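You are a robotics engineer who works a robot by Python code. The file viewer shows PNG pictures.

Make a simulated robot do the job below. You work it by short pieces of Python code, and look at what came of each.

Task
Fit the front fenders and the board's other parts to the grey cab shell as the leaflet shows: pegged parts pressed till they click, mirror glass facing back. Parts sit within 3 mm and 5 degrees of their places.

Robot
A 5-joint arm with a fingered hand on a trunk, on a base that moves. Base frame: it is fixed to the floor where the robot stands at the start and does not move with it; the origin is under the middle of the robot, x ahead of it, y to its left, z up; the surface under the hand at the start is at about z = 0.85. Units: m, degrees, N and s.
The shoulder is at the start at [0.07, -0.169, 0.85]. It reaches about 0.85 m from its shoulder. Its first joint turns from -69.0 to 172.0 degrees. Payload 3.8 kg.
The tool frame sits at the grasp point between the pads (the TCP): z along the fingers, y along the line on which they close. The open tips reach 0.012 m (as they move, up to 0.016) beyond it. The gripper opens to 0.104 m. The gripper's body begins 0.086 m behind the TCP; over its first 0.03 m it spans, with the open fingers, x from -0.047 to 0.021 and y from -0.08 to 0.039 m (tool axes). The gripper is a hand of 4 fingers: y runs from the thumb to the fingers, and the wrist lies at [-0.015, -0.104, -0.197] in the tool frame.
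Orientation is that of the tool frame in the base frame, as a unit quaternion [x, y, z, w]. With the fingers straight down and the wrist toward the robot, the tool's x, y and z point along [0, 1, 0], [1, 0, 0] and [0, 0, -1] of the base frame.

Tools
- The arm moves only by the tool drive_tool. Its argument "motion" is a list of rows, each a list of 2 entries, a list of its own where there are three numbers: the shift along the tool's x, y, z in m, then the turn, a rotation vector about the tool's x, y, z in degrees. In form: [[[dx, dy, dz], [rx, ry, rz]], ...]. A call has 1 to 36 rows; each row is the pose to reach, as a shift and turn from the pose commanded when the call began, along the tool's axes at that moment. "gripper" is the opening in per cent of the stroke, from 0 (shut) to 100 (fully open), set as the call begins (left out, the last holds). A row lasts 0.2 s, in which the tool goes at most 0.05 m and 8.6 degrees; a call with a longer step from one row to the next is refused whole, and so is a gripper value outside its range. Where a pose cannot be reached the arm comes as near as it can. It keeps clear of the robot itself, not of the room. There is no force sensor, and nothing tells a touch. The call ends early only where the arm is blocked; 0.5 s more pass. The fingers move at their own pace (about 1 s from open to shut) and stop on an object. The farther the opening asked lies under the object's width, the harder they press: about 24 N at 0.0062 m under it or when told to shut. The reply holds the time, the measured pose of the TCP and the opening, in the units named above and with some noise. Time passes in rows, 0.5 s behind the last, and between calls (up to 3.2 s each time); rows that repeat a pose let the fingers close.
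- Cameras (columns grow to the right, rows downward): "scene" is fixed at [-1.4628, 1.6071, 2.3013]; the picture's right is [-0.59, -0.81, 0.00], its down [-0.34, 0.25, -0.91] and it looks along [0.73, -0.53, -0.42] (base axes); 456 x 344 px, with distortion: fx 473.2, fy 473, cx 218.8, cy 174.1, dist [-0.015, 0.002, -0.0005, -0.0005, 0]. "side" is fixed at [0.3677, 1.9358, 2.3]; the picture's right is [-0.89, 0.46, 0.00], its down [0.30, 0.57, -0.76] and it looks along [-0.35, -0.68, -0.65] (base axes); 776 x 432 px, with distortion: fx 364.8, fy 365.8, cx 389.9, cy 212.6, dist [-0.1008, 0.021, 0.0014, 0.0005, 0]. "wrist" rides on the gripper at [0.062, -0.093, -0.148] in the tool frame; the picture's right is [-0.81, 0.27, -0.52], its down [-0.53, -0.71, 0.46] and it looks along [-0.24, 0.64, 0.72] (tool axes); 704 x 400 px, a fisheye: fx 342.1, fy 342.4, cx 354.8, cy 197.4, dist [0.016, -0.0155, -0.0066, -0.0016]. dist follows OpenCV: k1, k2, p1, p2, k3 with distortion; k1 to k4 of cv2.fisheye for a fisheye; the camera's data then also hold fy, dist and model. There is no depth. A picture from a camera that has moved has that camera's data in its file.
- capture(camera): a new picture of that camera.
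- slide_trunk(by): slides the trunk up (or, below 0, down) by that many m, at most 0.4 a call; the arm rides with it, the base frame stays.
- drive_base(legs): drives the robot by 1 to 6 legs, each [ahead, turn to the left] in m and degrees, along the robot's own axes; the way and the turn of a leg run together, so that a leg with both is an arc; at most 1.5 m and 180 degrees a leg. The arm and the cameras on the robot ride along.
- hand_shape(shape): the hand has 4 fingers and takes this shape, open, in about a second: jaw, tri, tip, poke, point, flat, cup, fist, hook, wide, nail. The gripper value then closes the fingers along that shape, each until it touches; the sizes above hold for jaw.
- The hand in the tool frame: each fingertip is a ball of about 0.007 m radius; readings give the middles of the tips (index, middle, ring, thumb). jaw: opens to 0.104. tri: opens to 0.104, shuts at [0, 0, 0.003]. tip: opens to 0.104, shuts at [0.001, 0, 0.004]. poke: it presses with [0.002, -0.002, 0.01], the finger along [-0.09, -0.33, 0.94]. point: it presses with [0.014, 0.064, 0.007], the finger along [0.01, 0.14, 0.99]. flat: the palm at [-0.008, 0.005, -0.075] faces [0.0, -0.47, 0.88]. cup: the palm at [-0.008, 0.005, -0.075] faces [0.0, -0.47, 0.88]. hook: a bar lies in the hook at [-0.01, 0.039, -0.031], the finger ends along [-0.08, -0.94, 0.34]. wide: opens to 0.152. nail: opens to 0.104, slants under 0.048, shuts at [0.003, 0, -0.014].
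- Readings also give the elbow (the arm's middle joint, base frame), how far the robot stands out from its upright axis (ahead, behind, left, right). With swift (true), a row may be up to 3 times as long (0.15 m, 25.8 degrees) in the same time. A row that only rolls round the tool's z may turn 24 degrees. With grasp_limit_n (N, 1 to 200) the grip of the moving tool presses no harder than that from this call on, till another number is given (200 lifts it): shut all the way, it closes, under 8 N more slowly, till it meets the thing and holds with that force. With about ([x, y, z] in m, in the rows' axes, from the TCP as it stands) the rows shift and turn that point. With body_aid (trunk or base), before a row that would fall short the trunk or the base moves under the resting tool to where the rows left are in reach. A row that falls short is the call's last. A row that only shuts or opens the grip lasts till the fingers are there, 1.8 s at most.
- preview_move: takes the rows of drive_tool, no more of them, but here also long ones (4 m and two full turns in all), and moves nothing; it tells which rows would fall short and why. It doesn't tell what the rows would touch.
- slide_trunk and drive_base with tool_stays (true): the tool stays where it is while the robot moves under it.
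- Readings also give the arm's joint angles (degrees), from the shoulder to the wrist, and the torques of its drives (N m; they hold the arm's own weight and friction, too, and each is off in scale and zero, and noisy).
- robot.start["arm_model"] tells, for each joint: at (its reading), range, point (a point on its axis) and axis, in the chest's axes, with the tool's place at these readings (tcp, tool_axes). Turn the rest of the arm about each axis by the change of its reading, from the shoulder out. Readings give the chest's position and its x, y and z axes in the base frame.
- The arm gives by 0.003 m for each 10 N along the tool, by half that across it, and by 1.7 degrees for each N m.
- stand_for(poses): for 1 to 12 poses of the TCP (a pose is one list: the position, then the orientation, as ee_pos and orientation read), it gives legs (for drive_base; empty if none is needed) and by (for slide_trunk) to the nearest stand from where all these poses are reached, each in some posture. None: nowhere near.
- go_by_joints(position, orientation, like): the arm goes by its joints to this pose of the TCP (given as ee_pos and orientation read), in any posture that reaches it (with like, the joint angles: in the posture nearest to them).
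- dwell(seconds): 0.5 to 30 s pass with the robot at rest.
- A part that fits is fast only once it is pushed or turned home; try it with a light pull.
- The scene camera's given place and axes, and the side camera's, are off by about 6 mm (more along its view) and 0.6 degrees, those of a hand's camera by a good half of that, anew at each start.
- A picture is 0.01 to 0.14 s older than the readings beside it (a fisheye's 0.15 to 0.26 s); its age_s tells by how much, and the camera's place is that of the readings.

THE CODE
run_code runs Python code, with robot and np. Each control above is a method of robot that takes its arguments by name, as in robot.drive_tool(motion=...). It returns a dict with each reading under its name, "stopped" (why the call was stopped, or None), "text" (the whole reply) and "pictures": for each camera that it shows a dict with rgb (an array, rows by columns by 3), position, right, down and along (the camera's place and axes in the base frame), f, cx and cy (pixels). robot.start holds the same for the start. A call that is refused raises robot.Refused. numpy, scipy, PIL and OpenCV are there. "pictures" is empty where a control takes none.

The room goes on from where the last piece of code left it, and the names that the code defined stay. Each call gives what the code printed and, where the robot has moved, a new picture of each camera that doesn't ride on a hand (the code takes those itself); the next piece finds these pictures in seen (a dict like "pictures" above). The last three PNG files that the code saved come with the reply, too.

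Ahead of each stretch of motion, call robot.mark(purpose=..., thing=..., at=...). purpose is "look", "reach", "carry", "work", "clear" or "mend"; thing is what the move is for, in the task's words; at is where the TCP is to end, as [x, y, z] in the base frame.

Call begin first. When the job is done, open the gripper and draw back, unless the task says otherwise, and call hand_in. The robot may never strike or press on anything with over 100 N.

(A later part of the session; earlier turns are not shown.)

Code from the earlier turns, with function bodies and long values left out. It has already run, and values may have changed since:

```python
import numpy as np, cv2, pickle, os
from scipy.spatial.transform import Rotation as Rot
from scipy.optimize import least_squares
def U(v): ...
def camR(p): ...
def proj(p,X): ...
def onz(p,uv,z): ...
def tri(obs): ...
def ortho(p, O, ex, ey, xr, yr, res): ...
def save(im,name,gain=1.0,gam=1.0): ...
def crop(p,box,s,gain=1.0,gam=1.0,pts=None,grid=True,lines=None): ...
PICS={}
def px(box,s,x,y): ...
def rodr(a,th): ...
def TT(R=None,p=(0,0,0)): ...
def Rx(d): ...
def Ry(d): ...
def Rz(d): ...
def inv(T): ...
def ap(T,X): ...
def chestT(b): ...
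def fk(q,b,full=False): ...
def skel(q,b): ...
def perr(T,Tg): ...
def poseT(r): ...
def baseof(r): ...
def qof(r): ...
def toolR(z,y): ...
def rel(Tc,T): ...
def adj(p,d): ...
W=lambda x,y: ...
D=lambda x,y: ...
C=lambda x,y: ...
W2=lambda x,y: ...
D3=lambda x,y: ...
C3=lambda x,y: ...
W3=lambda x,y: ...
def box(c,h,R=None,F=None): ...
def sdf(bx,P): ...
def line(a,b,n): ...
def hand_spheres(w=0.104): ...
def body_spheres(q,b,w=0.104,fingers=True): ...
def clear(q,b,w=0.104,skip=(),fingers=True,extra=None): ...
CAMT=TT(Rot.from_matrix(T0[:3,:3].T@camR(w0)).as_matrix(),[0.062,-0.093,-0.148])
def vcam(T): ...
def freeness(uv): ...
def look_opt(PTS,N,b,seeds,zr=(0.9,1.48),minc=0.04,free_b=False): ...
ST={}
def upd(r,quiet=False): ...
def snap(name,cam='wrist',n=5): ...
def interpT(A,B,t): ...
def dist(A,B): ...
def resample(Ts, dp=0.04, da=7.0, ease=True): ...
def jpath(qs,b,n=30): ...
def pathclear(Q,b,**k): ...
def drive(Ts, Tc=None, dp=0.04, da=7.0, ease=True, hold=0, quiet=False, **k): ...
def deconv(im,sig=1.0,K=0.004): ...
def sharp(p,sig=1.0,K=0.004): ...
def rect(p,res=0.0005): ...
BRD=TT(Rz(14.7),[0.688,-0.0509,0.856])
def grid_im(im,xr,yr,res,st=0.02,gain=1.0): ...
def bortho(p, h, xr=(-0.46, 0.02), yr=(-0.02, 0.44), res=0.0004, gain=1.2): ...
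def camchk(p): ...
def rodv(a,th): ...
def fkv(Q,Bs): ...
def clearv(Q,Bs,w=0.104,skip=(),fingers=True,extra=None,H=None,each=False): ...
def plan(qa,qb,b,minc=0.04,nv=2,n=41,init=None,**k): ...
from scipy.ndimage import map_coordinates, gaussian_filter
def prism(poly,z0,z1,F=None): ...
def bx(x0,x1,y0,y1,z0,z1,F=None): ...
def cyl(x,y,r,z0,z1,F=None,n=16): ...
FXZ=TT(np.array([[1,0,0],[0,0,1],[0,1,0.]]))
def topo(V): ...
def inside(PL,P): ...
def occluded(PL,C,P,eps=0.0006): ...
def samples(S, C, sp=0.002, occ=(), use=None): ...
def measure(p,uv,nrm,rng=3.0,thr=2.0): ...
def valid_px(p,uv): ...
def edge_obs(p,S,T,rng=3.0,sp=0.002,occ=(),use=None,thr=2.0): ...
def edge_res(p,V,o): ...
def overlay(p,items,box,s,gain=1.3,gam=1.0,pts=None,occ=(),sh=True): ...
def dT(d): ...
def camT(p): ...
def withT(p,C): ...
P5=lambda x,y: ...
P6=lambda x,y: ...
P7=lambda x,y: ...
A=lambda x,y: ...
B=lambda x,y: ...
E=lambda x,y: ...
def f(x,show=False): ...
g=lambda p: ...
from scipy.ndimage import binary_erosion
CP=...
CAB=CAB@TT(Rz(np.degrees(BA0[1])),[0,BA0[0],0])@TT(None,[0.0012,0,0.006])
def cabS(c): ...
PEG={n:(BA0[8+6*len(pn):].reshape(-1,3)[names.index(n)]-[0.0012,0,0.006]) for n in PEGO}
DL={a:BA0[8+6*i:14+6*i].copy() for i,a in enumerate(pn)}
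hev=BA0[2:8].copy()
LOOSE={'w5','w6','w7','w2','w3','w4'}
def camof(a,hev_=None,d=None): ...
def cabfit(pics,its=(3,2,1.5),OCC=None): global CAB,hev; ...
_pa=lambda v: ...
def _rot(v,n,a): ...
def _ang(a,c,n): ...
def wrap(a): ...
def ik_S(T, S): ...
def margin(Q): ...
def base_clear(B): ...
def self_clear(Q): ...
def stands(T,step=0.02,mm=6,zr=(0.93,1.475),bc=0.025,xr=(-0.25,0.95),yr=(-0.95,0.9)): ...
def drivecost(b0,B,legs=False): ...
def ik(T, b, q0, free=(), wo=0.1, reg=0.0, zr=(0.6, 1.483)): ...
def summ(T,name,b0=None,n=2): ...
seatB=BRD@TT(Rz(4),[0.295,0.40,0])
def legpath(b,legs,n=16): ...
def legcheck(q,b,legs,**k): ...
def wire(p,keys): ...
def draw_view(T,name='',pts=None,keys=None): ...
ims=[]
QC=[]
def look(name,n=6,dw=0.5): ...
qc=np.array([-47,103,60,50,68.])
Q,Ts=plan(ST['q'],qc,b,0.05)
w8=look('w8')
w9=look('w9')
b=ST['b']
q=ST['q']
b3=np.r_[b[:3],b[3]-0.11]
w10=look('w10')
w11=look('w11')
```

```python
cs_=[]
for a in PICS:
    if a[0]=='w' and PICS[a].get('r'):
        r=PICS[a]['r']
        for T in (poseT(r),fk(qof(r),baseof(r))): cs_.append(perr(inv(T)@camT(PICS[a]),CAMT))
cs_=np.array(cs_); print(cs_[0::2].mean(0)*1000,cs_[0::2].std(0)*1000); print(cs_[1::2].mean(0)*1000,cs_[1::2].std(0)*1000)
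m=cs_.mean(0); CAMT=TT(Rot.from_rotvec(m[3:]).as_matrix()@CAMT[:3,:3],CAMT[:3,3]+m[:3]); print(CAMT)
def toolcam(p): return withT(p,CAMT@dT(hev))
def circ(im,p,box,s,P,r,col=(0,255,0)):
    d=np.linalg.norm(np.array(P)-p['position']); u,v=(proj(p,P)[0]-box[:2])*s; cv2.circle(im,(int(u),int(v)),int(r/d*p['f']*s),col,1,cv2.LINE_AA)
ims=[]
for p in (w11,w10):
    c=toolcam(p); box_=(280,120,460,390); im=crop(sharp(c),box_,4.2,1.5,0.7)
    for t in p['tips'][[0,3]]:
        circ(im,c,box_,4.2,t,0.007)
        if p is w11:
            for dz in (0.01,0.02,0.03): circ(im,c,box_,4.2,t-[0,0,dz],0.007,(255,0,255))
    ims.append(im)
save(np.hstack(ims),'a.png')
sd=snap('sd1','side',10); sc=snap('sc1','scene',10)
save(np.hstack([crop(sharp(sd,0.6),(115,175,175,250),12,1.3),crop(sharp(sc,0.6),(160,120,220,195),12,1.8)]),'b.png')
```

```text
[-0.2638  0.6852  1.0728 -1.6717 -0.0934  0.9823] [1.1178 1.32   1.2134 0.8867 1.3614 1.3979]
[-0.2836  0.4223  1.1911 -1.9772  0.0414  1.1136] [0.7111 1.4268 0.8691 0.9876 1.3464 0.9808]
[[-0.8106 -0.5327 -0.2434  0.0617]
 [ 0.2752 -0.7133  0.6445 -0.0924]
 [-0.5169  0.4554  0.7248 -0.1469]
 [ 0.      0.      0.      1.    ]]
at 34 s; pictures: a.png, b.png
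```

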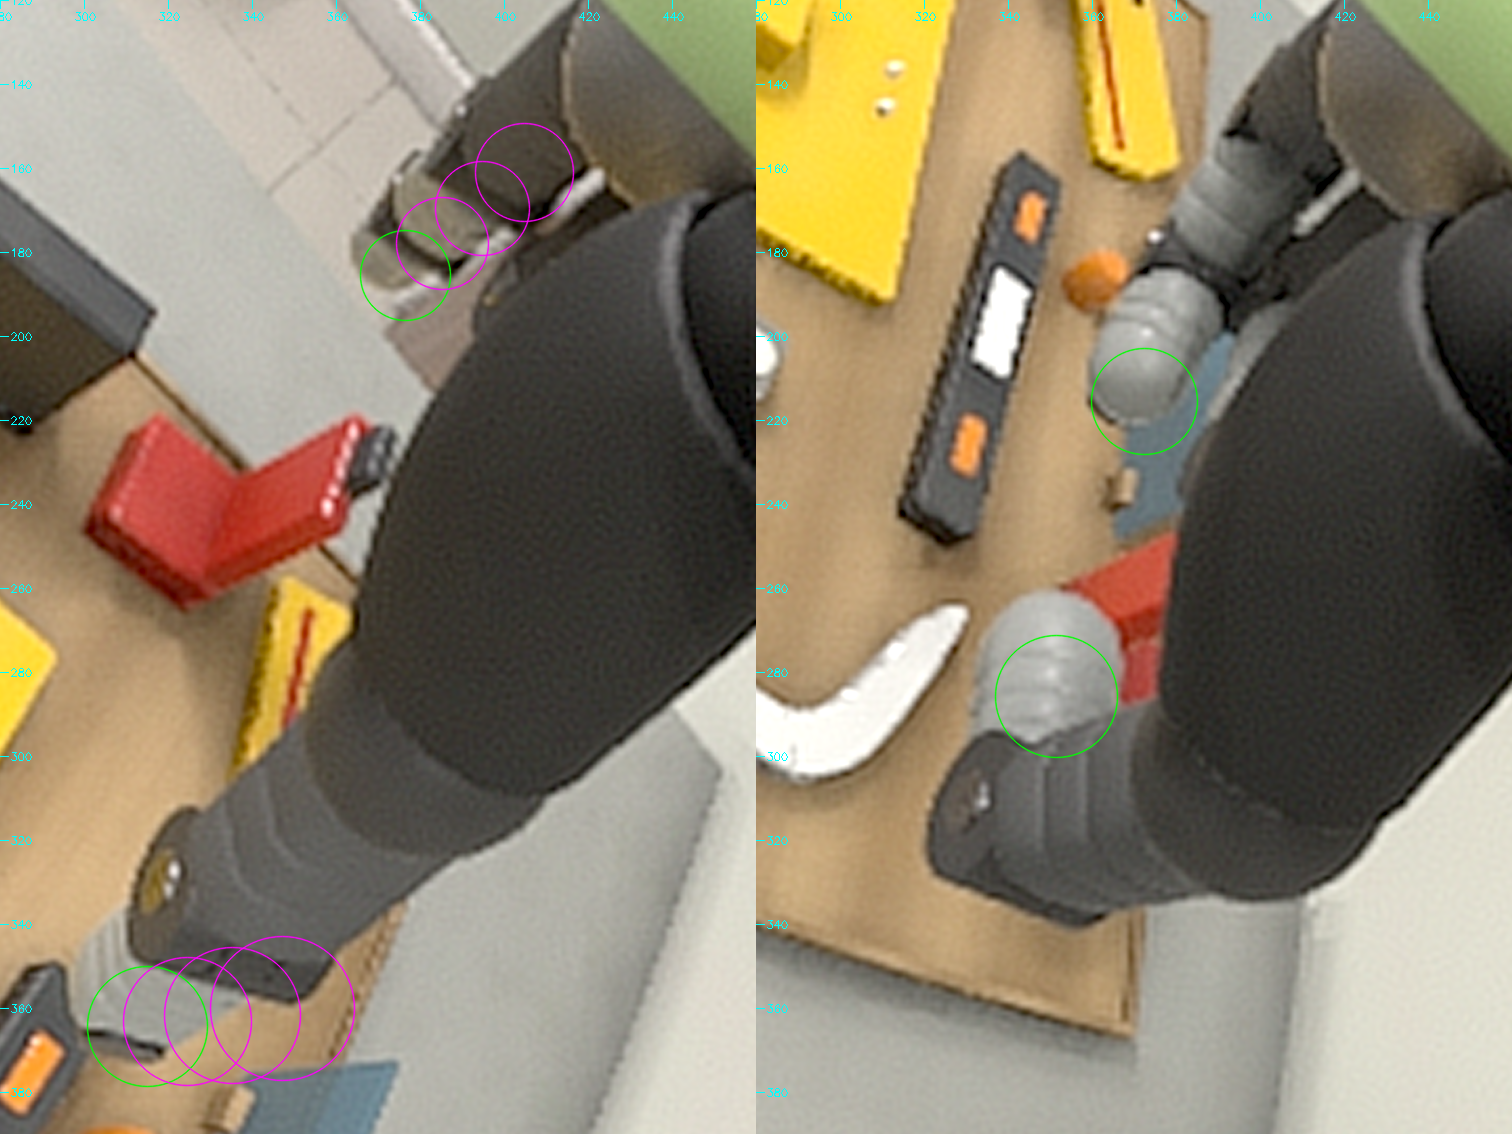

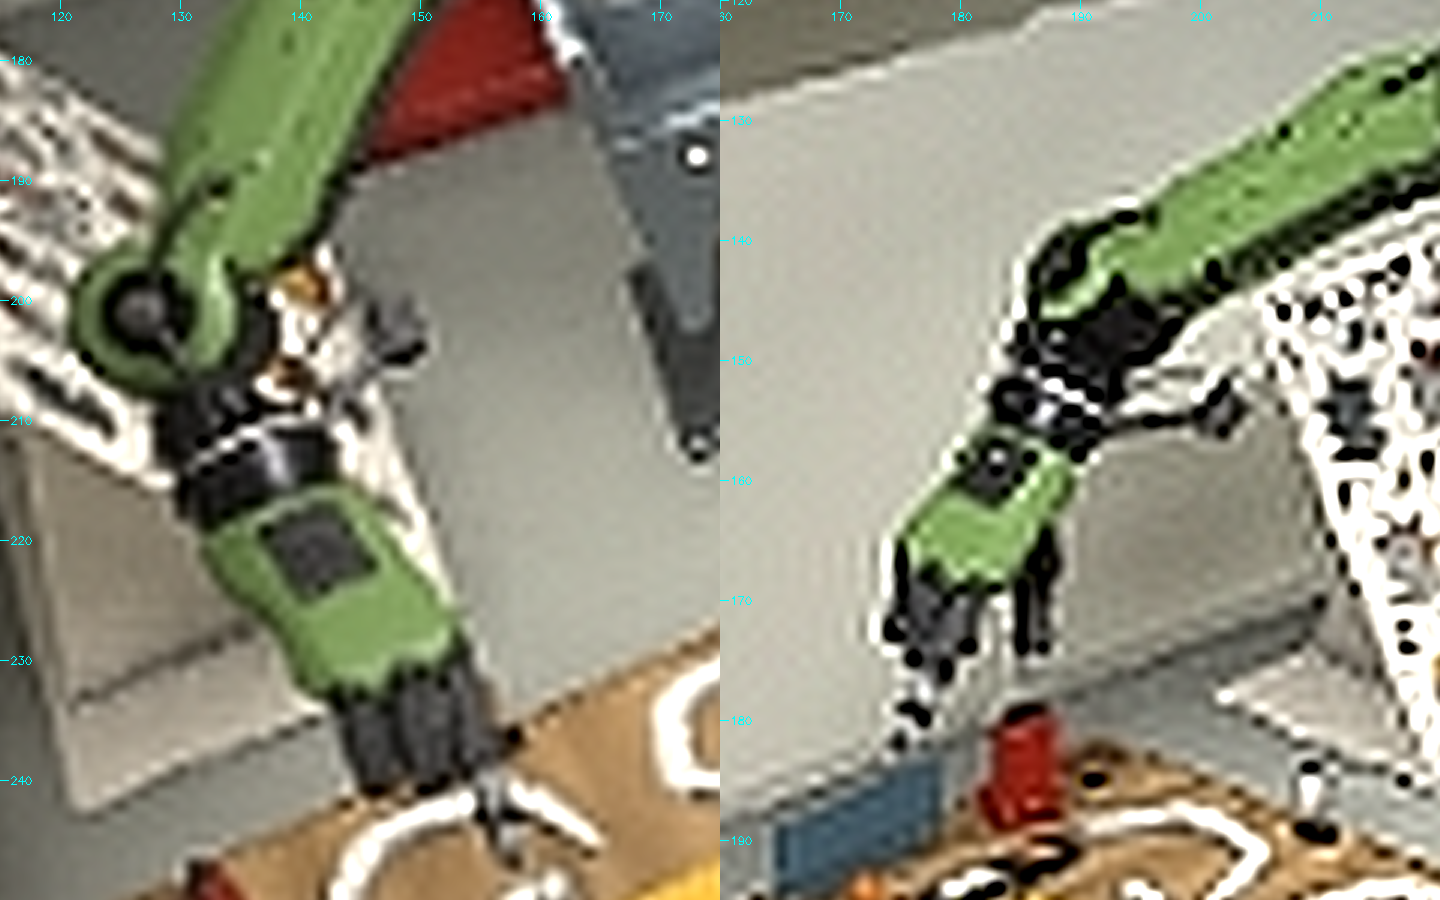

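```python
lib8=r'''
def mm(c): return {k:v/1000 for k,v in c.items()}
def solids(name,par=None):
    o=OBJ[name]; fn,c=KIND[o['kind']]; S=fn(c if par is None else par)
    if o.get('mirror') is not None:
        m=np.ones(3); m[o['mirror']]=-1; S=[V*m for V in S]
    return S
def wsolids(name): return [ap(OBJ[name]['T'],V) for V in solids(name)]
def gradP(p,P,n):
    u0=proj(p,P); return u0,np.stack([((proj(p,P+1e-5*e)-u0)*n).sum(1)/1e-5 for e in np.eye(3)],1)
def bbox_occ(name,p,others,Ts):
    # other objects that may hide this one, in its frame
    out=[]; Ti=inv(Ts[name]); c0=ap(Ts[name],np.concatenate(solids(name))); m0=c0.mean(0); r0=np.linalg.norm(c0-m0,axis=1).max(); C=p['position']; d=m0-C; L=np.linalg.norm(d); d/=L
    for k in others:
        if k==name or k=='board': continue
        for V in solids(k):
            Vw=ap(Ts[k],V); m=Vw.mean(0); r=np.linalg.norm(Vw-m,axis=1).max(); t=(m-C)@d
            if 0<t+r and t-r<L+r0 and np.linalg.norm(m-C-t*d)<r+r0*max(t+r,0)/L*1.1: out.append(ap(Ti,Vw))
    return out
def scene_at(a):
    s=PICS[a].get('scene'); Ts={k:o['T'] for k,o in OBJ.items()}
    if s is not None:
        Ts={k:(OBJ[k]['T'] if s[k][0]==OBJ[k].get('ver',0) else s[k][1]) for k in s if k in OBJ}
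    else: Ts={k:(o['T'] if o.get('ver',0)==0 else o['T0']) for k,o in OBJ.items()}
    return Ts
def current(a,k):
    s=PICS[a].get('scene'); return (0 if s is None or k not in s else s[k][0])==OBJ[k].get('ver',0)
def fit(pics,objs,par=None,dof=None,he=False,camfree=True,rngs=(3,2,1.5),pts=(),zb=False,verbose=True,sp=0.002,prior=None,psig=3.0,thr=2.0,cs=None):
    # par: {kind:[keys] or True}; dof: {obj:[indices of x,y,z,rx,ry,rz in the object's frame]}; pts: (pic,obj,xyz or fn(par),uv,sigma)
    global hev
    par={k:(list(KIND[k][1]) if v is True else v) for k,v in (par or {}).items()}; dof=dof or {}; idx={}; n=0
    def add(key,m):
        nonlocal n; idx[key]=np.arange(n,n+m); n+=m
    if he: add('he',6)
    if zb: add('zb',1)
    cf=[a for a in pics if camfree is True or (camfree and a in camfree)]
    for a in cf: add(('cam',a),6); DL.setdefault(a,np.zeros(6))
    for k in dof: add(('pose',k),len(dof[k]))
    for k in par: add(('par',k),len(par[k]))
    p0={k:np.array([KIND[k][1][j] for j in par[k]]) for k in par}; Tp0={k:OBJ[k]['T'].copy() for k in dof}
    for rng in rngs:
        obs=[]
        for a in pics:
            c=camof(a); Ts=scene_at(a)
            for k in objs:
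                if not current(a,k) or k in PICS[a].get('skip',()): continue
                if not valid_px(dict(c,mask=None),proj(c,ap(Ts[k],np.concatenate(solids(k))))).any() and k not in('cab','board'): continue
                S=solids(k); o=edge_obs(c,S,Ts[k],rng,OBJ[k].get('sp',sp),bbox_occ(k,c,Ts,Ts),OBJ[k].get('use'),thr)
                if len(o['t'])>3: obs.append((a,k,o))
        for it in range(4):
            H=np.zeros((n,n)); g=np.zeros(n); stat={}
            V0={k:np.concatenate(solids(k)) for k in set(objs)|{x[1] for x in pts}}; dV={}
            for k in V0:
                kd=OBJ[k]['kind']
                if kd in par: c=KIND[kd][1]; dV[k]=np.stack([(np.concatenate(solids(k,dict(c,**{j:c[j]+0.01})))-V0[k])/0.01 for j in par[kd]],-1)
            blocks=[]
            for a,k,o in obs:
                t=o['t'][:,None]; Pl=V0[k][o['I']]*(1-t)+V0[k][o['J']]*t
                dP=(dV[k][o['I']]*(1-t[...,None])+dV[k][o['J']]*t[...,None]) if k in dV else None
                blocks.append((a,k,Pl,dP,o['uv'],o['n'],o['w']/0.9,0.45))
            for a,k,X,uv,sg in pts:
                if a not in pics or not current(a,k): continue
                kd=OBJ[k]['kind']; c=KIND[kd][1]; dP=None
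                if callable(X):
                    Pl=np.array(X(c),float)/1000
                    if kd in par: dP=np.stack([(np.array(X(dict(c,**{j:c[j]+0.01})))/1000-Pl)/0.01 for j in par[kd]],-1)[None].repeat(2,0)
                else: Pl=np.array(X,float)
                blocks.append((a,k,np.array([Pl,Pl]),dP,np.array([uv,uv],float),np.eye(2),np.ones(2)/sg,2.0))
            cams={a:camof(a) for a in pics}
            for a,k,Pl,dP,uv,nr,w,cc in blocks:
                c=cams[a]; T=OBJ[k]['T']; P=ap(T,Pl); u0,G=gradP(c,P,nr); r=((u0-uv)*nr).sum(1); cols=[];Js=[]
                Rc=camR(c); Gc=G@Rc; Pc=(P-c['position'])@Rc; Jc=-np.c_[Gc,np.cross(Pc,Gc)]
                if he: cols.append(idx['he']); Js.append(Jc)
                if a in cf: cols.append(idx[('cam',a)]); Js.append(Jc)
                Gl=G@T[:3,:3]
                if k in dof: cols.append(idx[('pose',k)]); Js.append(np.c_[Gl,np.cross(Pl-OBJ[k].get('piv',0),Gl)][:,dof[k]])
                if zb and OBJ[k].get('onboard'): cols.append(idx['zb']); Js.append(G[:,2:])
                if dP is not None: cols.append(idx[('par',OBJ[k]['kind'])]); Js.append(np.einsum('ni,nik->nk',Gl,dP))
                stat.setdefault((a,k),[]).append(r)
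                if not cols: continue
                J=np.concatenate(Js,1); ci=np.concatenate(cols); ww=w*w/(1+(r/cc)**2)
                H[np.ix_(ci,ci)]+=J.T@(J*ww[:,None]); g[ci]+=J.T@(ww*r)
            def pr(ix,val,sg): sg=np.array(sg,float)*np.ones(len(ix)); H[ix,ix]+=1/sg**2; g[ix]+=val/sg**2
            if he: pr(idx['he'],hev,[.003]*3+[.006]*3)
            if zb: pr(idx['zb'],0,0.005)
            for a in cf: pr(idx[('cam',a)],DL[a],(cs if cs is not None else (([.003]*3+[.012]*3) if a in LOOSE else CSIG)))
            for k in dof:
                Dm=inv(Tp0[k])@OBJ[k]['T']; pv=np.zeros(3)+OBJ[k].get('piv',0); v=np.r_[ap(Dm,pv)-pv,Rot.from_matrix(Dm[:3,:3]).as_rotvec()]
                pr(idx[('pose',k)],v[dof[k]],np.array((prior or {}).get(k,[.005]*3+[.15]*3))[dof[k]])
            for k in par: pr(idx[('par',k)],np.array([KIND[k][1][j] for j in par[k]])-p0[k],psig)
            if n==0: break
            dx=-np.linalg.solve(H,g)
            if he: hev=hev+dx[idx['he']]
            if zb:
                for o in OBJ.values():
                    if o.get('onboard'): o['T']=TT(None,[0,0,dx[idx['zb']][0]])@o['T']
            for a in cf: DL[a]=DL[a]+dx[idx[('cam',a)]]
            for k in dof:
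                d=np.zeros(6); d[dof[k]]=dx[idx[('pose',k)]]; pv=np.zeros(3)+OBJ[k].get('piv',0); OBJ[k]['T']=OBJ[k]['T']@TT(None,pv)@dT(d)@TT(None,-pv)
            for k in par:
                for j,v in zip(par[k],dx[idx[('par',k)]]): KIND[k][1][j]+=v
    sd=np.sqrt(np.diag(np.linalg.inv(H))) if n else None
    if verbose:
        by={}
        for (a,k),r in stat.items(): r=np.concatenate(r); by.setdefault(k,[]).append('%s:%d/%.2f'%(a,len(r),np.median(np.abs(r))))
        for k in by: print(' ',k,' '.join(by[k]))
        if he: print('he',(hev*1000).round(2),'sd',(sd[idx['he']]*1000).round(2))
        for a in cf: print('  cam',a,(DL[a]*1000).round(1))
        for k in par: print(k,{j:round(float(KIND[k][1][j]),1) for j in par[k]})
        for k in dof: print('  sd',k,(sd[idx[('pose',k)]]*1000).round(2))
    return stat
def show(a,objs,box=None,s=None,gain=1.3,gam=1.0,pts=None,size=1100,pad=14,Tov=None):
    c=camof(a); Ts=scene_at(a); Ts.update(Tov or {})
    if box is None:
        uv=np.concatenate([proj(c,ap(Ts[k],np.concatenate(solids(k)))) for k in objs]); lo=uv.min(0)-pad; hi=uv.max(0)+pad; m=(lo+hi)/2; h=min((hi-lo).max()/2,220); box=(int(m[0]-h),int(m[1]-h),int(m[0]-h)+int(2*h),int(m[1]-h)+int(2*h))
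    if s is None: s=(size+0.01)/max(box[2]-box[0],box[3]-box[1])
    im=crop(sharp(c),box,s,gain,gam,pts=pts); st=max(0.0006,5/s*0.0007)
    for k in objs:
        S=solids(k); I,J,t=samples(S,ap(inv(Ts[k]),c['position']),st,bbox_occ(k,c,Ts,Ts)); V=ap(Ts[k],np.concatenate(S)); uv=(proj(c,V[I]*(1-t[:,None])+V[J]*t[:,None])-box[:2])*s
        for u,v in uv:
            if 0<=u<im.shape[1]-1 and 0<=v<im.shape[0]-1: cv2.circle(im,(int(round(u)),int(round(v))),1,(0,255,0),-1)
    return im
def tile(ims,nc,name):
    h=max(i.shape[0] for i in ims); w=max(i.shape[1] for i in ims); nr=-(-len(ims)//nc); out=np.zeros((nr*h,nc*w,3),np.uint8)
    for k,i in enumerate(ims): out[k//nc*h:k//nc*h+i.shape[0],k%nc*w:k%nc*w+i.shape[1]]=i
    save(out,name)
def handmask(p,grow=5):
    m=np.ones((400,704),np.uint8)
    cv2.fillPoly(m,[np.array([(420,110),(432,102),(455,98),(500,113),(565,133),(605,156),(650,123),(704,118),(704,400),(562,400),(543,335),(495,305),(472,268),(440,305),(420,325),(385,335),(358,310),(352,290),(362,268),(368,235),(385,205),(395,150)],np.int32)],0)
    c=toolcam(p); tips=p.get('tips')
    if tips is None: tips=np.array(robot.start['fingertips'])
    for i,t in enumerate(tips):
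        u=proj(c,t)[0]; r=0.0078/np.linalg.norm(t-c['position'])*342
        if i==3:
            j=np.array([u[0]*0.45+0.55*330,0.25*u[1]+0.75*328])
            for a,b_,w in ((u,j,r),(j,(385,300),24)): cv2.line(m,tuple(int(x) for x in a),tuple(int(x) for x in b_),0,int(2*w))
        elif t[2]>-0.03:
            cv2.line(m,(int(u[0]),int(u[1])),(int(u[0]+18),int(u[1]*0.5+72)),0,int(2*r+2)); cv2.line(m,(int(u[0]+18),int(u[1]*0.5+72)),(425,132),0,int(2*r+6))
    return binary_erosion(m>0,iterations=grow,border_value=1).astype(np.uint8)
'''
open('lib8.py','w').write(lib8); exec(lib8)
CSIG=[.0005]*3+[.0012]*3
def cabK(c): return [s for i,s in enumerate(cabS(dict(c,pl=95,plx0=-94,plx1=94,plz=-119,plt=4))) if i!=4]
def roofK(c):
    c=mm(c); return [bx(-c['hl'],c['hl'],-c['hw'],c['hw'],0,c['t']),bx(c['bx0'],c['bx1'],-c['bw'],c['bw'],c['t'],c['bh']),bx(-c['hl']-c['vl'],-c['hl'],-c['vw'],c['vw'],c['vz0'],c['vz1'])]
def panelK(c):
    c=mm(c); return [prism([(-c['wb'],-c['h']),(c['wb'],-c['h']),(c['wt'],c['h']),(-c['wt'],c['h'])],0,c['t']),bx(-c['sw'],c['sw'],c['s0'],c['s1'],c['t'],c['t']+0.0004)]
def doorK(c):   # x toward the rear, y up, as on the -y side
    c=mm(c); return [prism([(-c['l'],-c['h']),(c['l'],-c['h']),(c['l'],c['h']),(c['cx'],c['h']),(-c['l'],c['cy'])],0,c['t']),bx(c['sx0'],c['sx1'],c['s0'],c['s1'],c['t'],c['t']+0.0004)]
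def boxK(c):
    c=mm(c); return [bx(-c['l'],c['l'],-c['h'],c['h'],0,c['t'])]
def dashK(c):
    c=mm(c); return [bx(-c['d'],c['d'],-c['l'],c['l'],0,c['h']),bx(c['d'],c['bx'],c['by0'],c['by1'],c['bz0'],c['bz1'])]
def seatK(c):
    c=mm(c); k=c['lean']; f=lambda x,z:(x+k*10*(z-c['ch']),z)
    return [bx(-c['l'],c['l'],-c['w'],c['w'],0,c['ch']),prism([f(c['b0'],c['ch']),f(c['b1'],c['ch']),f(c['b1'],c['bh']),f(c['b0'],c['bh'])],-c['bw'],c['bw'],FXZ),
      prism([f(c['h0'],c['bh']),f(c['h1'],c['bh']),f(c['h1'],c['hh']),f(c['h0'],c['hh'])],-c['hw'],c['hw'],FXZ)]
KIND={'cab':(cabK,{k:v for k,v in CP.items() if not k.startswith('pl')}),
 'roof':(roofK,dict(hl=72.5,hw=77.5,t=7,bx0=-21,bx1=19,bw=22,bh=22,vl=20,vw=68,vz0=3,vz1=6)),
 'panel':(panelK,dict(wb=66.5,wt=72,h=24.5,t=7,sw=61,s0=-12.5,s1=-8)),
 'door':(doorK,dict(l=59,h=23,cx=-42,cy=1,t=7,sx0=-51,sx1=52,s0=-13.5,s1=-9.5)),
 'grille':(boxK,dict(l=33,h=14,t=8)),'bumper':(boxK,dict(l=74,h=10,t=10)),'hl':(boxK,dict(l=16,h=12,t=9)),
 'dash':(dashK,dict(d=8,l=56,h=52,bx=22,by0=20,by1=44,bz0=44,bz1=52)),
 'seat':(seatK,dict(l=18,w=19,ch=15,b0=10,b1=18,bh=68,bw=18,h0=11,h1=17,hh=80,hw=11,lean=8))}
def onb(px_,py_,ang): return BRD@TT(Rz(ang),[py_/1000,-px_/1000,0])
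OBJ={'cab':dict(kind='cab',T=CAB.copy(),sp=0.003),
 'roof':dict(kind='roof',T=onb(-261,222,2.2)),'panel':dict(kind='panel',T=onb(-197,54.5,90)),
 'doorR':dict(kind='door',T=onb(-352,54.5,85)),'doorL':dict(kind='door',mirror=0,T=onb(-362,370,-90+15.5)),
 'grille':dict(kind='grille',T=onb(-57.5,47,-14)),'bumper':dict(kind='bumper',T=onb(-199,333,86)),
 'hl1':dict(kind='hl',T=onb(-323,100,88)),'hl2':dict(kind='hl',T=onb(-144,251,-8)),
 'dash':dict(kind='dash',T=onb(-383,193,90+8)),'seatB':dict(kind='seat',T=onb(-396,293,4)),'seatA':dict(kind='seat',T=onb(-104,381,155))}
for k in OBJ:
    if k!='cab': OBJ[k]['onboard']=True
hev=np.zeros(6)
for a in PICS:
    if a[0]=='w': PICS[a]['mask']=handmask(PICS[a])
tile([show('w10',list(OBJ)[1:],(0,0,400,400),3.3)],1,'a.png'); tile([show('w11',list(OBJ)[1:],(0,0,400,400),3.3)],1,'b.png')
```

```text
at 34 s; pictures: a.png, b.png
```

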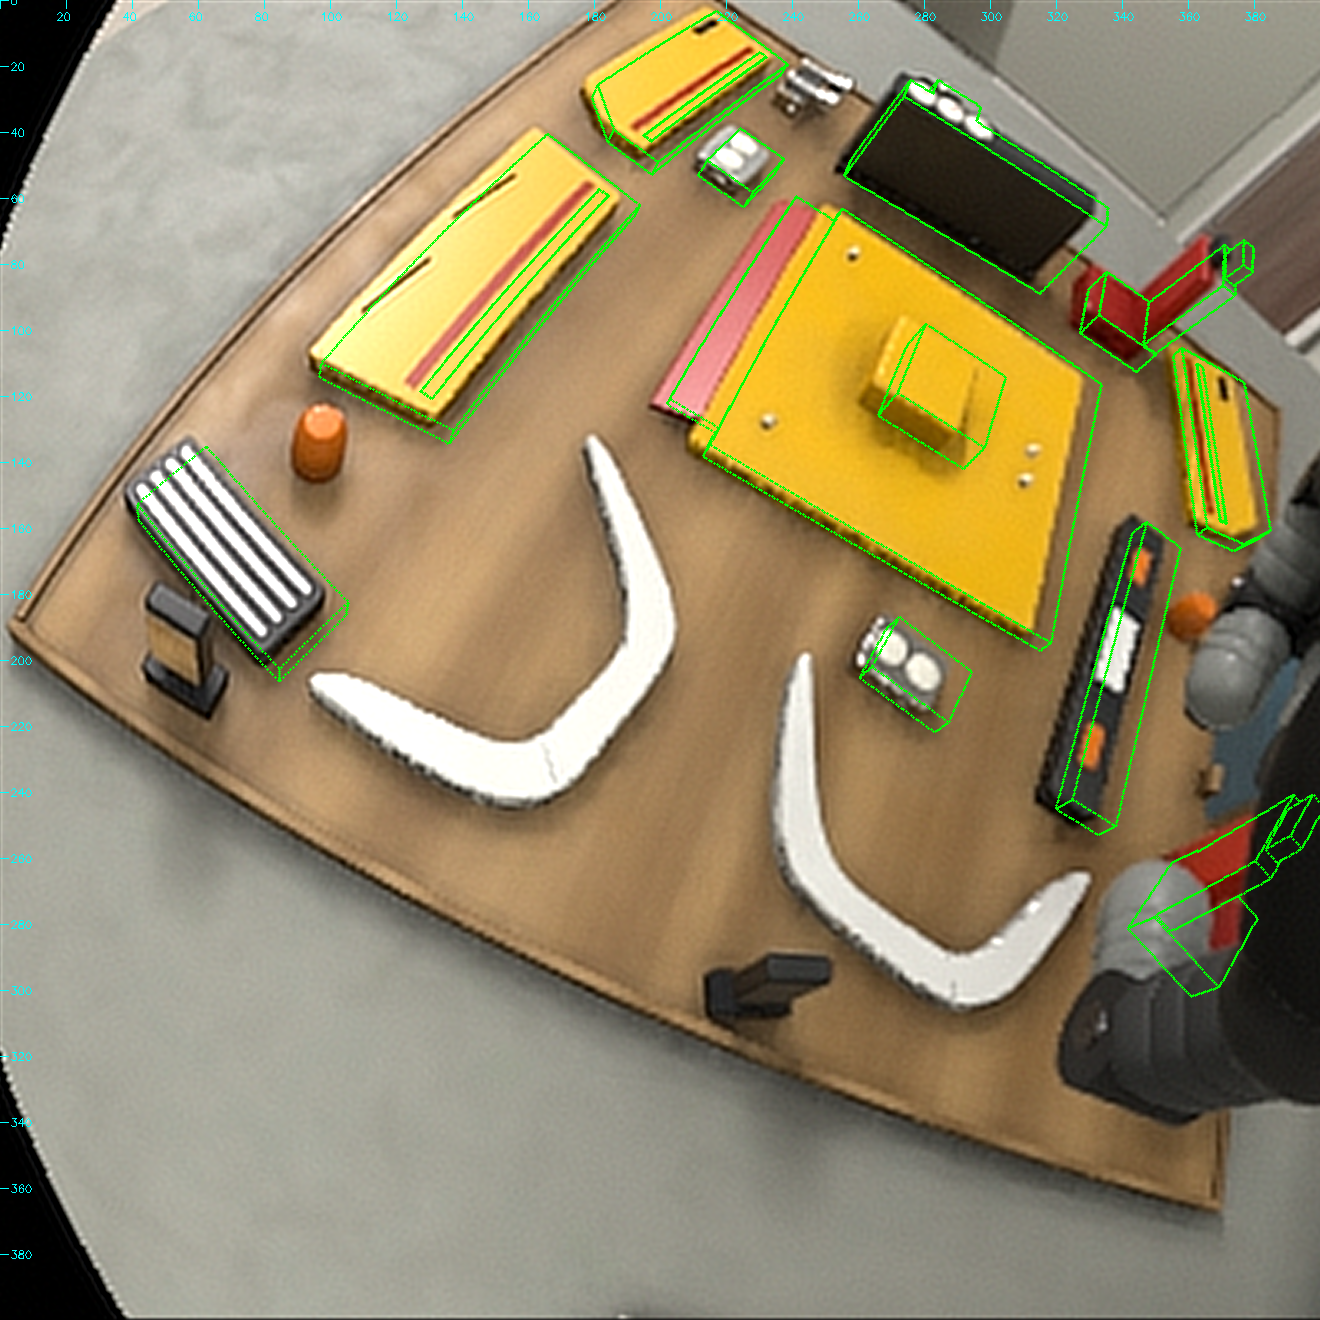

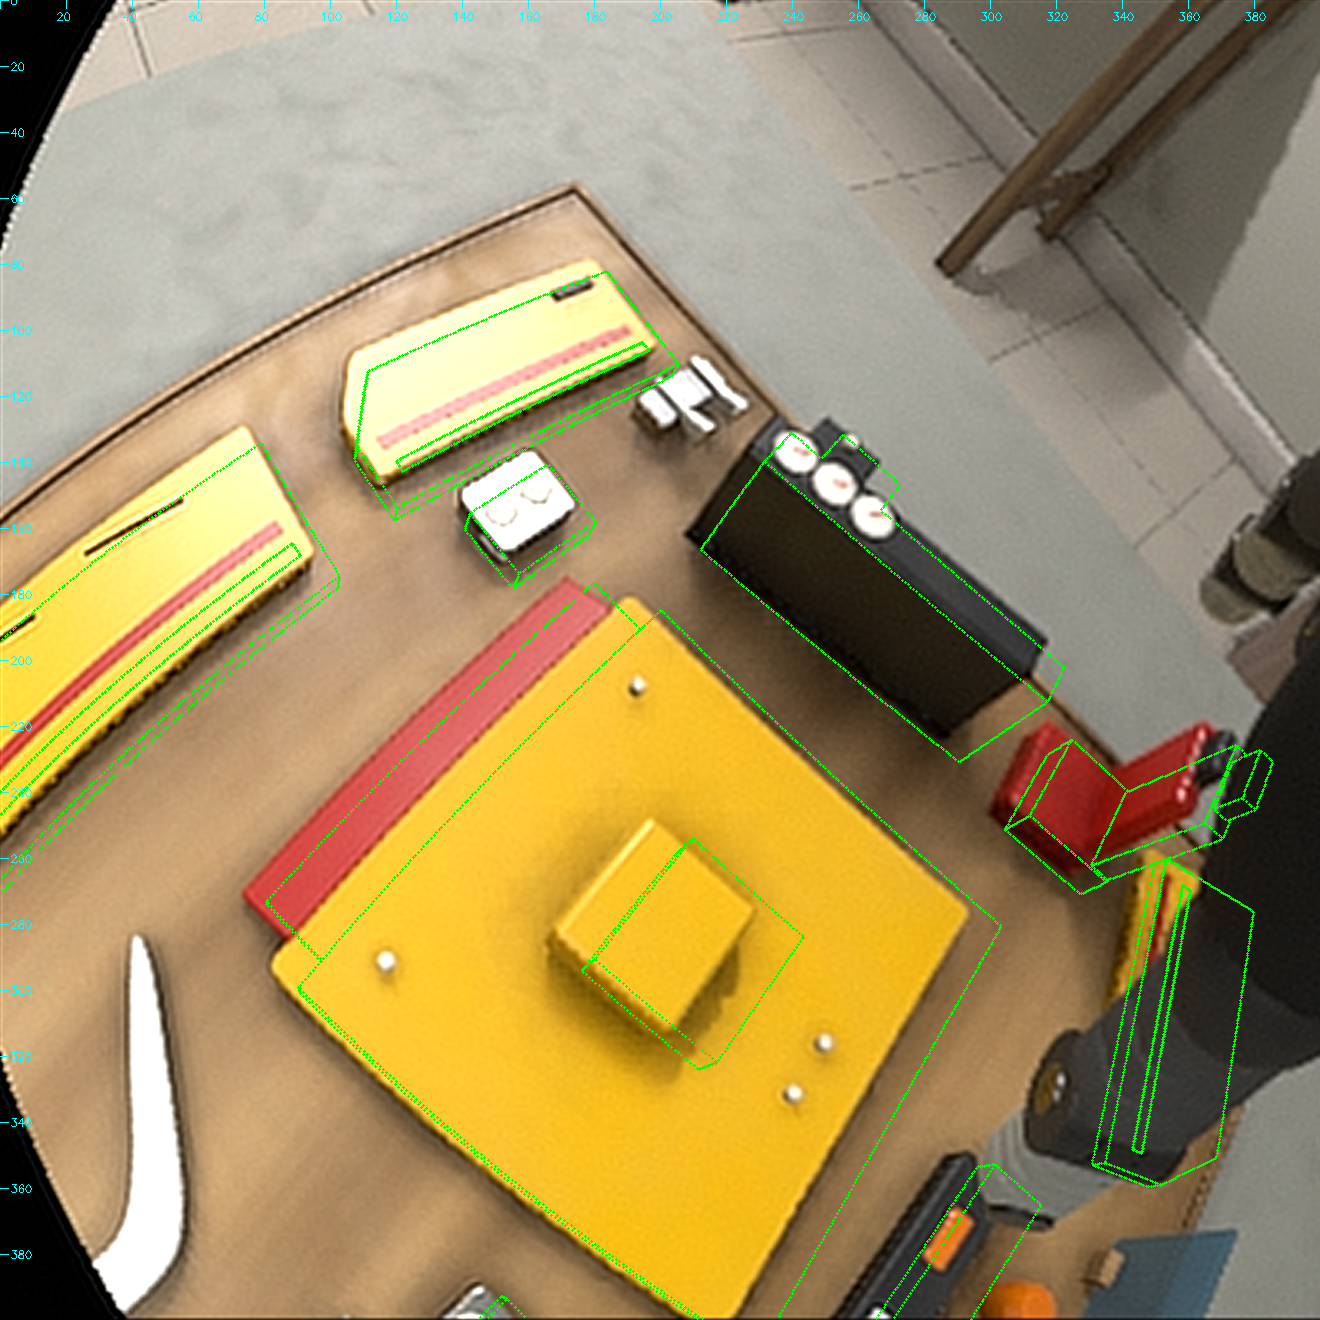

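```python
def refine(a,uv,r=2.5,dark=False):
    im=PICS[a]['rgb']; g=im[...,2] if not dark else -im.mean(2); u,v=uv
    for i in range(4):
        X,Y=np.meshgrid(np.linspace(-r*1.6,r*1.6,21),np.linspace(-r*1.6,r*1.6,21)); z=map_coordinates(g,[Y+v,X+u],order=1); R=np.hypot(X,Y); bg=np.median(z[(R>r*1.25)&(R<r*1.6)]); w=np.maximum(z-bg-0.3*(z[R<r].max()-bg),0)*(R<r*1.2)
        if w.sum()<=0: break
        u+=(w*X).sum()/w.sum(); v+=(w*Y).sum()/w.sum()
    return (u,v)
a0=lambda x,y:('w0',(x/4.5,y/4.5)); a1=lambda x,y:('w1',(x/5.5,120+y/5.5)); a9=lambda x,y:('w9',(x/3,y/3)); a10=lambda x,y:('w10',(x/3,y/3)); a11=lambda x,y:('w11',(x/3,y/3)); a8=lambda x,y:('w8',(100+x/3,y/3)); a7=lambda x,y:('w7c',(x/3,y/3))
FO={'bpL':[a0(365,269),a1(278,624),a9(677,371),a10(775,231),a11(580,624)],'bpR':[a0(607,349),a1(490,707),a9(604,521),a10(699,383),a11(351,874)],
'hpL':[a0(592,138),a1(446,438),a9(819,525),a10(939,409),a11(750,948)],'hpR':[a0(629,150),a1(481,450),a9(812,552),a10(932,437),a11(722,994)],
'g1':[a0(207,161),a1(114,557),a9(731,229),a10(838,85),a11(722,411)],'g2':[a0(228,134),a1(124,521),a9(755,241),a10(863,99),a11(758,440)],'g3':[a0(249,109),a1(134,487),a9(779,254),a10(889,116),a11(794,469)],
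'l1':[a0(221,381),a1(183,751),a9(589,280),a10(676,132),a11(487,445)],'l2':[a0(249,391),a1(209,767),a9(578,296),a10(661,146),a11(456,464)],
'l3':[a0(829,287),a1(670,604),a9(693,693),a10(810,587)],'l4':[a0(849,268),a1(685,573),a9(718,712),a10(839,610)]}
for n in FO:
    if n[0] in 'bh': FO[n]=[(a,refine(a,uv)) for a,uv in FO[n]]
FO.update({'c1':[a7(347,324),a8(296,21)],'c2':[a7(494,749),a8(367,175),E(775,553)],'c3':[a7(230,492),a8(263,151)],'c4':[a7(293,660),a8(292,221),E(600,570)],'c5':[a7(334,754),a8(313,265),E(657,588)],'c6':[a7(360,807),a8(326,298),E(688,604)],
 'c7':[a7(263,759),a8(286,319),E(596,610)],'c8':[a7(684,896),a8(471,219)],'c9':[a7(841,796),a8(511,73)],'c10':[a7(951,550),a8(729,104),B(1114,366)],'c11':[a7(524,361),a8(450,97),B(556,409)],'c12':[a7(581,558),a8(497,184),B(795,479)],'c13':[a7(131,407),a8(223,160)]})
pn=['w0','w1','w7c','w8','w9','w10','w11']; names=list(FO)
X0=np.array([tri([(PICS[a],uv) for a,uv in FO[n]])[0] for n in names])
def f(x,show=False):
    r=[x[:6]/([.003]*3+[.006]*3)]; cs={}
    for i,a in enumerate(pn):
        d=x[6+6*i:12+6*i]; cs[a]=camof(a,x[:6],d); r.append(d/([.0005]*3+[.0012]*3))
    for n,P in zip(names,x[6+6*len(pn):].reshape(-1,3)):
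        rr=[(proj(cs[a],P)[0]-uv)/0.4 for a,uv in FO[n]]; r+=rr
        if show: print(n,P,(np.array(rr)*0.4).round(1).tolist())
    return np.concatenate(r)
s=least_squares(f,np.r_[np.zeros(6+6*len(pn)),X0.ravel()],loss='soft_l1',x_scale=0.001); f(s.x,True)
print('he',s.x[:6]*1000,np.sqrt(np.diag(np.linalg.inv(s.jac.T@s.jac)))[:6]*1000); print((s.x[6:6+6*len(pn)].reshape(-1,6)*1000).round(1))
hev=s.x[:6].copy(); FX=dict(zip(names,s.x[6+6*len(pn):].reshape(-1,3)))
for i,a in enumerate(pn): DL[a]=s.x[6+6*i:12+6*i].copy()
for p in (w10,w11): print(proj(toolcam(p),p['tips'][[0,3]]))
```

```text
bpL [0.7688 0.2869 0.8649] [[-0.2, 0.0], [0.1, -0.2], [0.1, -0.3], [0.0, 0.1], [-0.2, 0.1]]
bpR [0.8004 0.1832 0.8652] [[0.2, 0.3], [-0.1, -0.3], [0.0, -0.3], [0.0, 0.1], [-0.0, 0.0]]
hpL [0.8814 0.2736 0.8652] [[0.2, 0.3], [0.0, -0.1], [-0.4, -0.1], [0.2, -0.0], [0.1, -0.1]]
hpR [0.8867 0.2568 0.8647] [[0.3, -0.1], [0.0, -0.0], [-0.2, -0.2], [-0.1, 0.3], [0.1, -0.1]]
g1 [0.7357 0.3479 0.9072] [[-0.1, -0.1], [0.2, 0.2], [0.0, 0.2], [-0.1, -0.3], [0.1, 0.1]]
g2 [0.7495 0.354  0.9077] [[-0.2, -0.1], [0.1, 0.3], [-0.0, 0.2], [0.2, -0.0], [-0.0, -0.0]]
g3 [0.7635 0.3605 0.9075] [[-0.4, -0.2], [0.1, 0.1], [-0.1, 0.1], [0.1, -0.3], [-0.0, 0.2]]
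l1 [0.6996 0.2904 0.8624] [[-0.1, -0.1], [0.2, 0.1], [0.4, 0.3], [-0.3, 0.1], [0.0, -0.3]]
l2 [0.7028 0.2763 0.8625] [[-0.1, 0.4], [0.1, -0.2], [-0.0, -0.1], [0.4, -0.2], [-0.2, 0.1]]
l3 [0.8833 0.1453 0.864 ] [[0.1, -0.2], [-0.3, -0.4], [0.1, 0.3], [-0.7, -0.1]]
l4 [0.8976 0.1468 0.8637] [[-0.0, -0.2], [-0.1, 0.2], [0.3, 0.1], [-0.3, -0.0]]
c1 [ 0.6595 -0.2452  1.0084] [[-0.0, 0.0], [0.1, -0.0]]
c2 [ 0.6712 -0.3405  1.0097] [[-0.1, 0.2], [0.2, -0.2], [-0.1, -0.2]]
c3 [ 0.6621 -0.2715  0.9529] [[-0.1, 0.0], [0.1, -0.0]]
c4 [ 0.6679 -0.3145  0.9529] [[-0.1, -0.1], [0.2, -0.0], [0.1, 0.1]]
c5 [ 0.6711 -0.3404  0.9536] [[0.3, -0.3], [-0.2, 0.2], [-0.0, 0.6]]
c6 [ 0.6736 -0.3568  0.9524] [[-0.0, 0.2], [-0.1, -0.1], [-0.1, -0.7]]
c7 [ 0.6717 -0.3421  0.9187] [[-0.2, -0.0], [0.1, 0.0], [0.2, -0.1]]
c8 [ 0.687  -0.3873  1.0378] [[0.2, -0.1], [-0.3, 0.2]]
c9 [ 0.6843 -0.3606  1.0855] [[-0.0, 0.0], [0.1, -0.1]]
c10 [ 0.8077 -0.3408  1.0857] [[-0.2, 0.3], [-0.2, -1.3], [0.3, -2.7]]
c11 [ 0.7504 -0.2582  0.986 ] [[0.1, -0.3], [0.1, 1.9], [-0.1, 4.6]]
c12 [ 0.7561 -0.3177  0.9877] [[0.3, -0.2], [0.0, 1.9], [-1.4, 5.2]]
c13 [ 0.6588 -0.2432  0.9185] [[0.0, -0.0], [-0.1, 0.0]]
he [-0.9742  4.464  -1.2056 -5.9034  4.7686  1.4751] [1.6525 1.2301 0.9151 2.4432 2.277  1.5328]
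[[ 0.  -0.1 -0.2  1.1 -0.7 -0.7]
 [-0.   0.   0.1 -0.2  0.7  0.4]
 [ 0.3 -0.2  0.   0.3  0.3  0.6]
 [-0.1  0.4  0.2 -2.8  0.1 -0.5]
 [ 0.1  0.2  0.2 -0.9  0.4 -0.3]
 [-0.4 -0.4 -0.3  2.  -0.8  0.9]
 [ 0.1  0.2  0.  -0.3  0.  -0.2]]
[[374.9394 206.3687]
 [354.4502 276.3488]]
[[378.2843 177.2063]
 [317.5556 356.2741]]
at 34 s; pictures: none, as the robot has not moved
```

```python
for n in ('c10','c11','c12'): FO.pop(n)
names=list(FO); X0=np.array([FX[n] for n in names]); f0=f
TIPO=[(w10['tips'][0],(370,208.5)),(w10['tips'][3],(348.5,276)),(w11['tips'][0],(372.5,180)),(w11['tips'][3],(313,355))]
def ftip(h): c=withT(w10,CAMT@dT(h)); return np.concatenate([(proj(c,t)[0]-uv)/2.0 for t,uv in TIPO])
s=least_squares(lambda x:np.r_[f0(x),ftip(x[:6])],np.r_[hev,np.zeros(6*len(pn)),X0.ravel()],loss='soft_l1',x_scale=0.001)
print('he',s.x[:6]*1000,np.sqrt(np.diag(np.linalg.inv(s.jac.T@s.jac)))[:6]*1000,ftip(s.x[:6])*2); print((s.x[6:6+6*len(pn)].reshape(-1,6)*1000).round(1))
hev=s.x[:6].copy(); FX=dict(zip(names,s.x[6+6*len(pn):].reshape(-1,3)))
for i,a in enumerate(pn): DL[a]=s.x[6+6*i:12+6*i].copy()
# carry the models over to the new calibration
Pm=np.array([PEG['panel'],PEG['panel']*[1,-1,1],PEG['grille'],PEG['grille']*[1,-1,1],PEG['bump']*[1,-1,1],PEG['mirO']*[1,-1,1],PEG['topF']*[1,-1,1]]); Pw=np.array([FX[k] for k in ('c1','c2','c3','c4','c7','c8','c9')])
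s2=least_squares(lambda x:(ap(CAB@TT(Rz(x[3]),x[:3]),Pm)-Pw).ravel(),np.zeros(4)); print(s2.x,(s2.fun*1000).round(1)); OBJ['cab']['T']=CAB@TT(Rz(s2.x[3]),s2.x[:3])
rp=ap(OBJ['roof']['T'],[[-0.050,0.054,0.01],[-0.05,-0.054,0.01],[0.0555,0.009,0.01],[0.0555,-0.009,0.01]]); dd=np.array([FX[k] for k in ('bpL','bpR','hpL','hpR')])-rp; print(dd*1000)
sh=dd.mean(0)
for k,o in OBJ.items():
    if o.get('onboard'): o['T']=TT(None,sh)@o['T']
BRD=TT(None,sh)@BRD
for a in PICS:
    if a[0]=='w': PICS[a]['mask']=handmask(PICS[a])
tile([show('w10',list(OBJ)[1:],(0,0,400,400),3.3)],1,'a.png'); tile([show('w0',list(OBJ)[1:],(0,0,300,240),4.5)],1,'b.png'); tile([show('w8',['cab'])],1,'c.png')
```

```text
he [ 1.9268  4.9091 -2.1361 -1.4966  2.4274  0.6374] [0.6983 0.7708 0.9629 2.0617 1.7739 1.4782] [ 0.3211 -1.4676  0.4735  0.4821  2.0428 -1.884  -0.9689  0.8155]
[[-0.1  0.2 -0.4 -0.  -0.8 -0. ]
 [-0.  -0.1  0.1  0.3  0.4  0.1]
 [ 0.5 -0.5  0.3  0.5  0.8  0.4]
 [-0.3  0.3  0.  -0.6 -0.5 -0.5]
 [ 0.2  0.4  0.3 -1.9  0.8 -0.4]
 [-0.4 -0.2 -0.3  1.  -0.6  0.6]
 [-0.   0.1 -0.  -0.1 -0.2 -0.1]]
[-0.0034 -0.0063 -0.0011 -0.2395] [-0.6  0.2  0.7 -0.2 -0.  -0.1  0.5  0.2 -0.1  0.   0.2  0.2  0.4 -0.1 -0.2 -0.2 -0.2 -0.3 -0.  -0.2 -0.2]
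[[-4.0669 -7.3105  0.6065]
 [-3.3227 -7.7623  0.6552]
 [-5.1021 -7.8863  0.8703]
 [-4.9834 -7.4016  0.329 ]]
at 34 s; pictures: a.png, b.png, c.png
```

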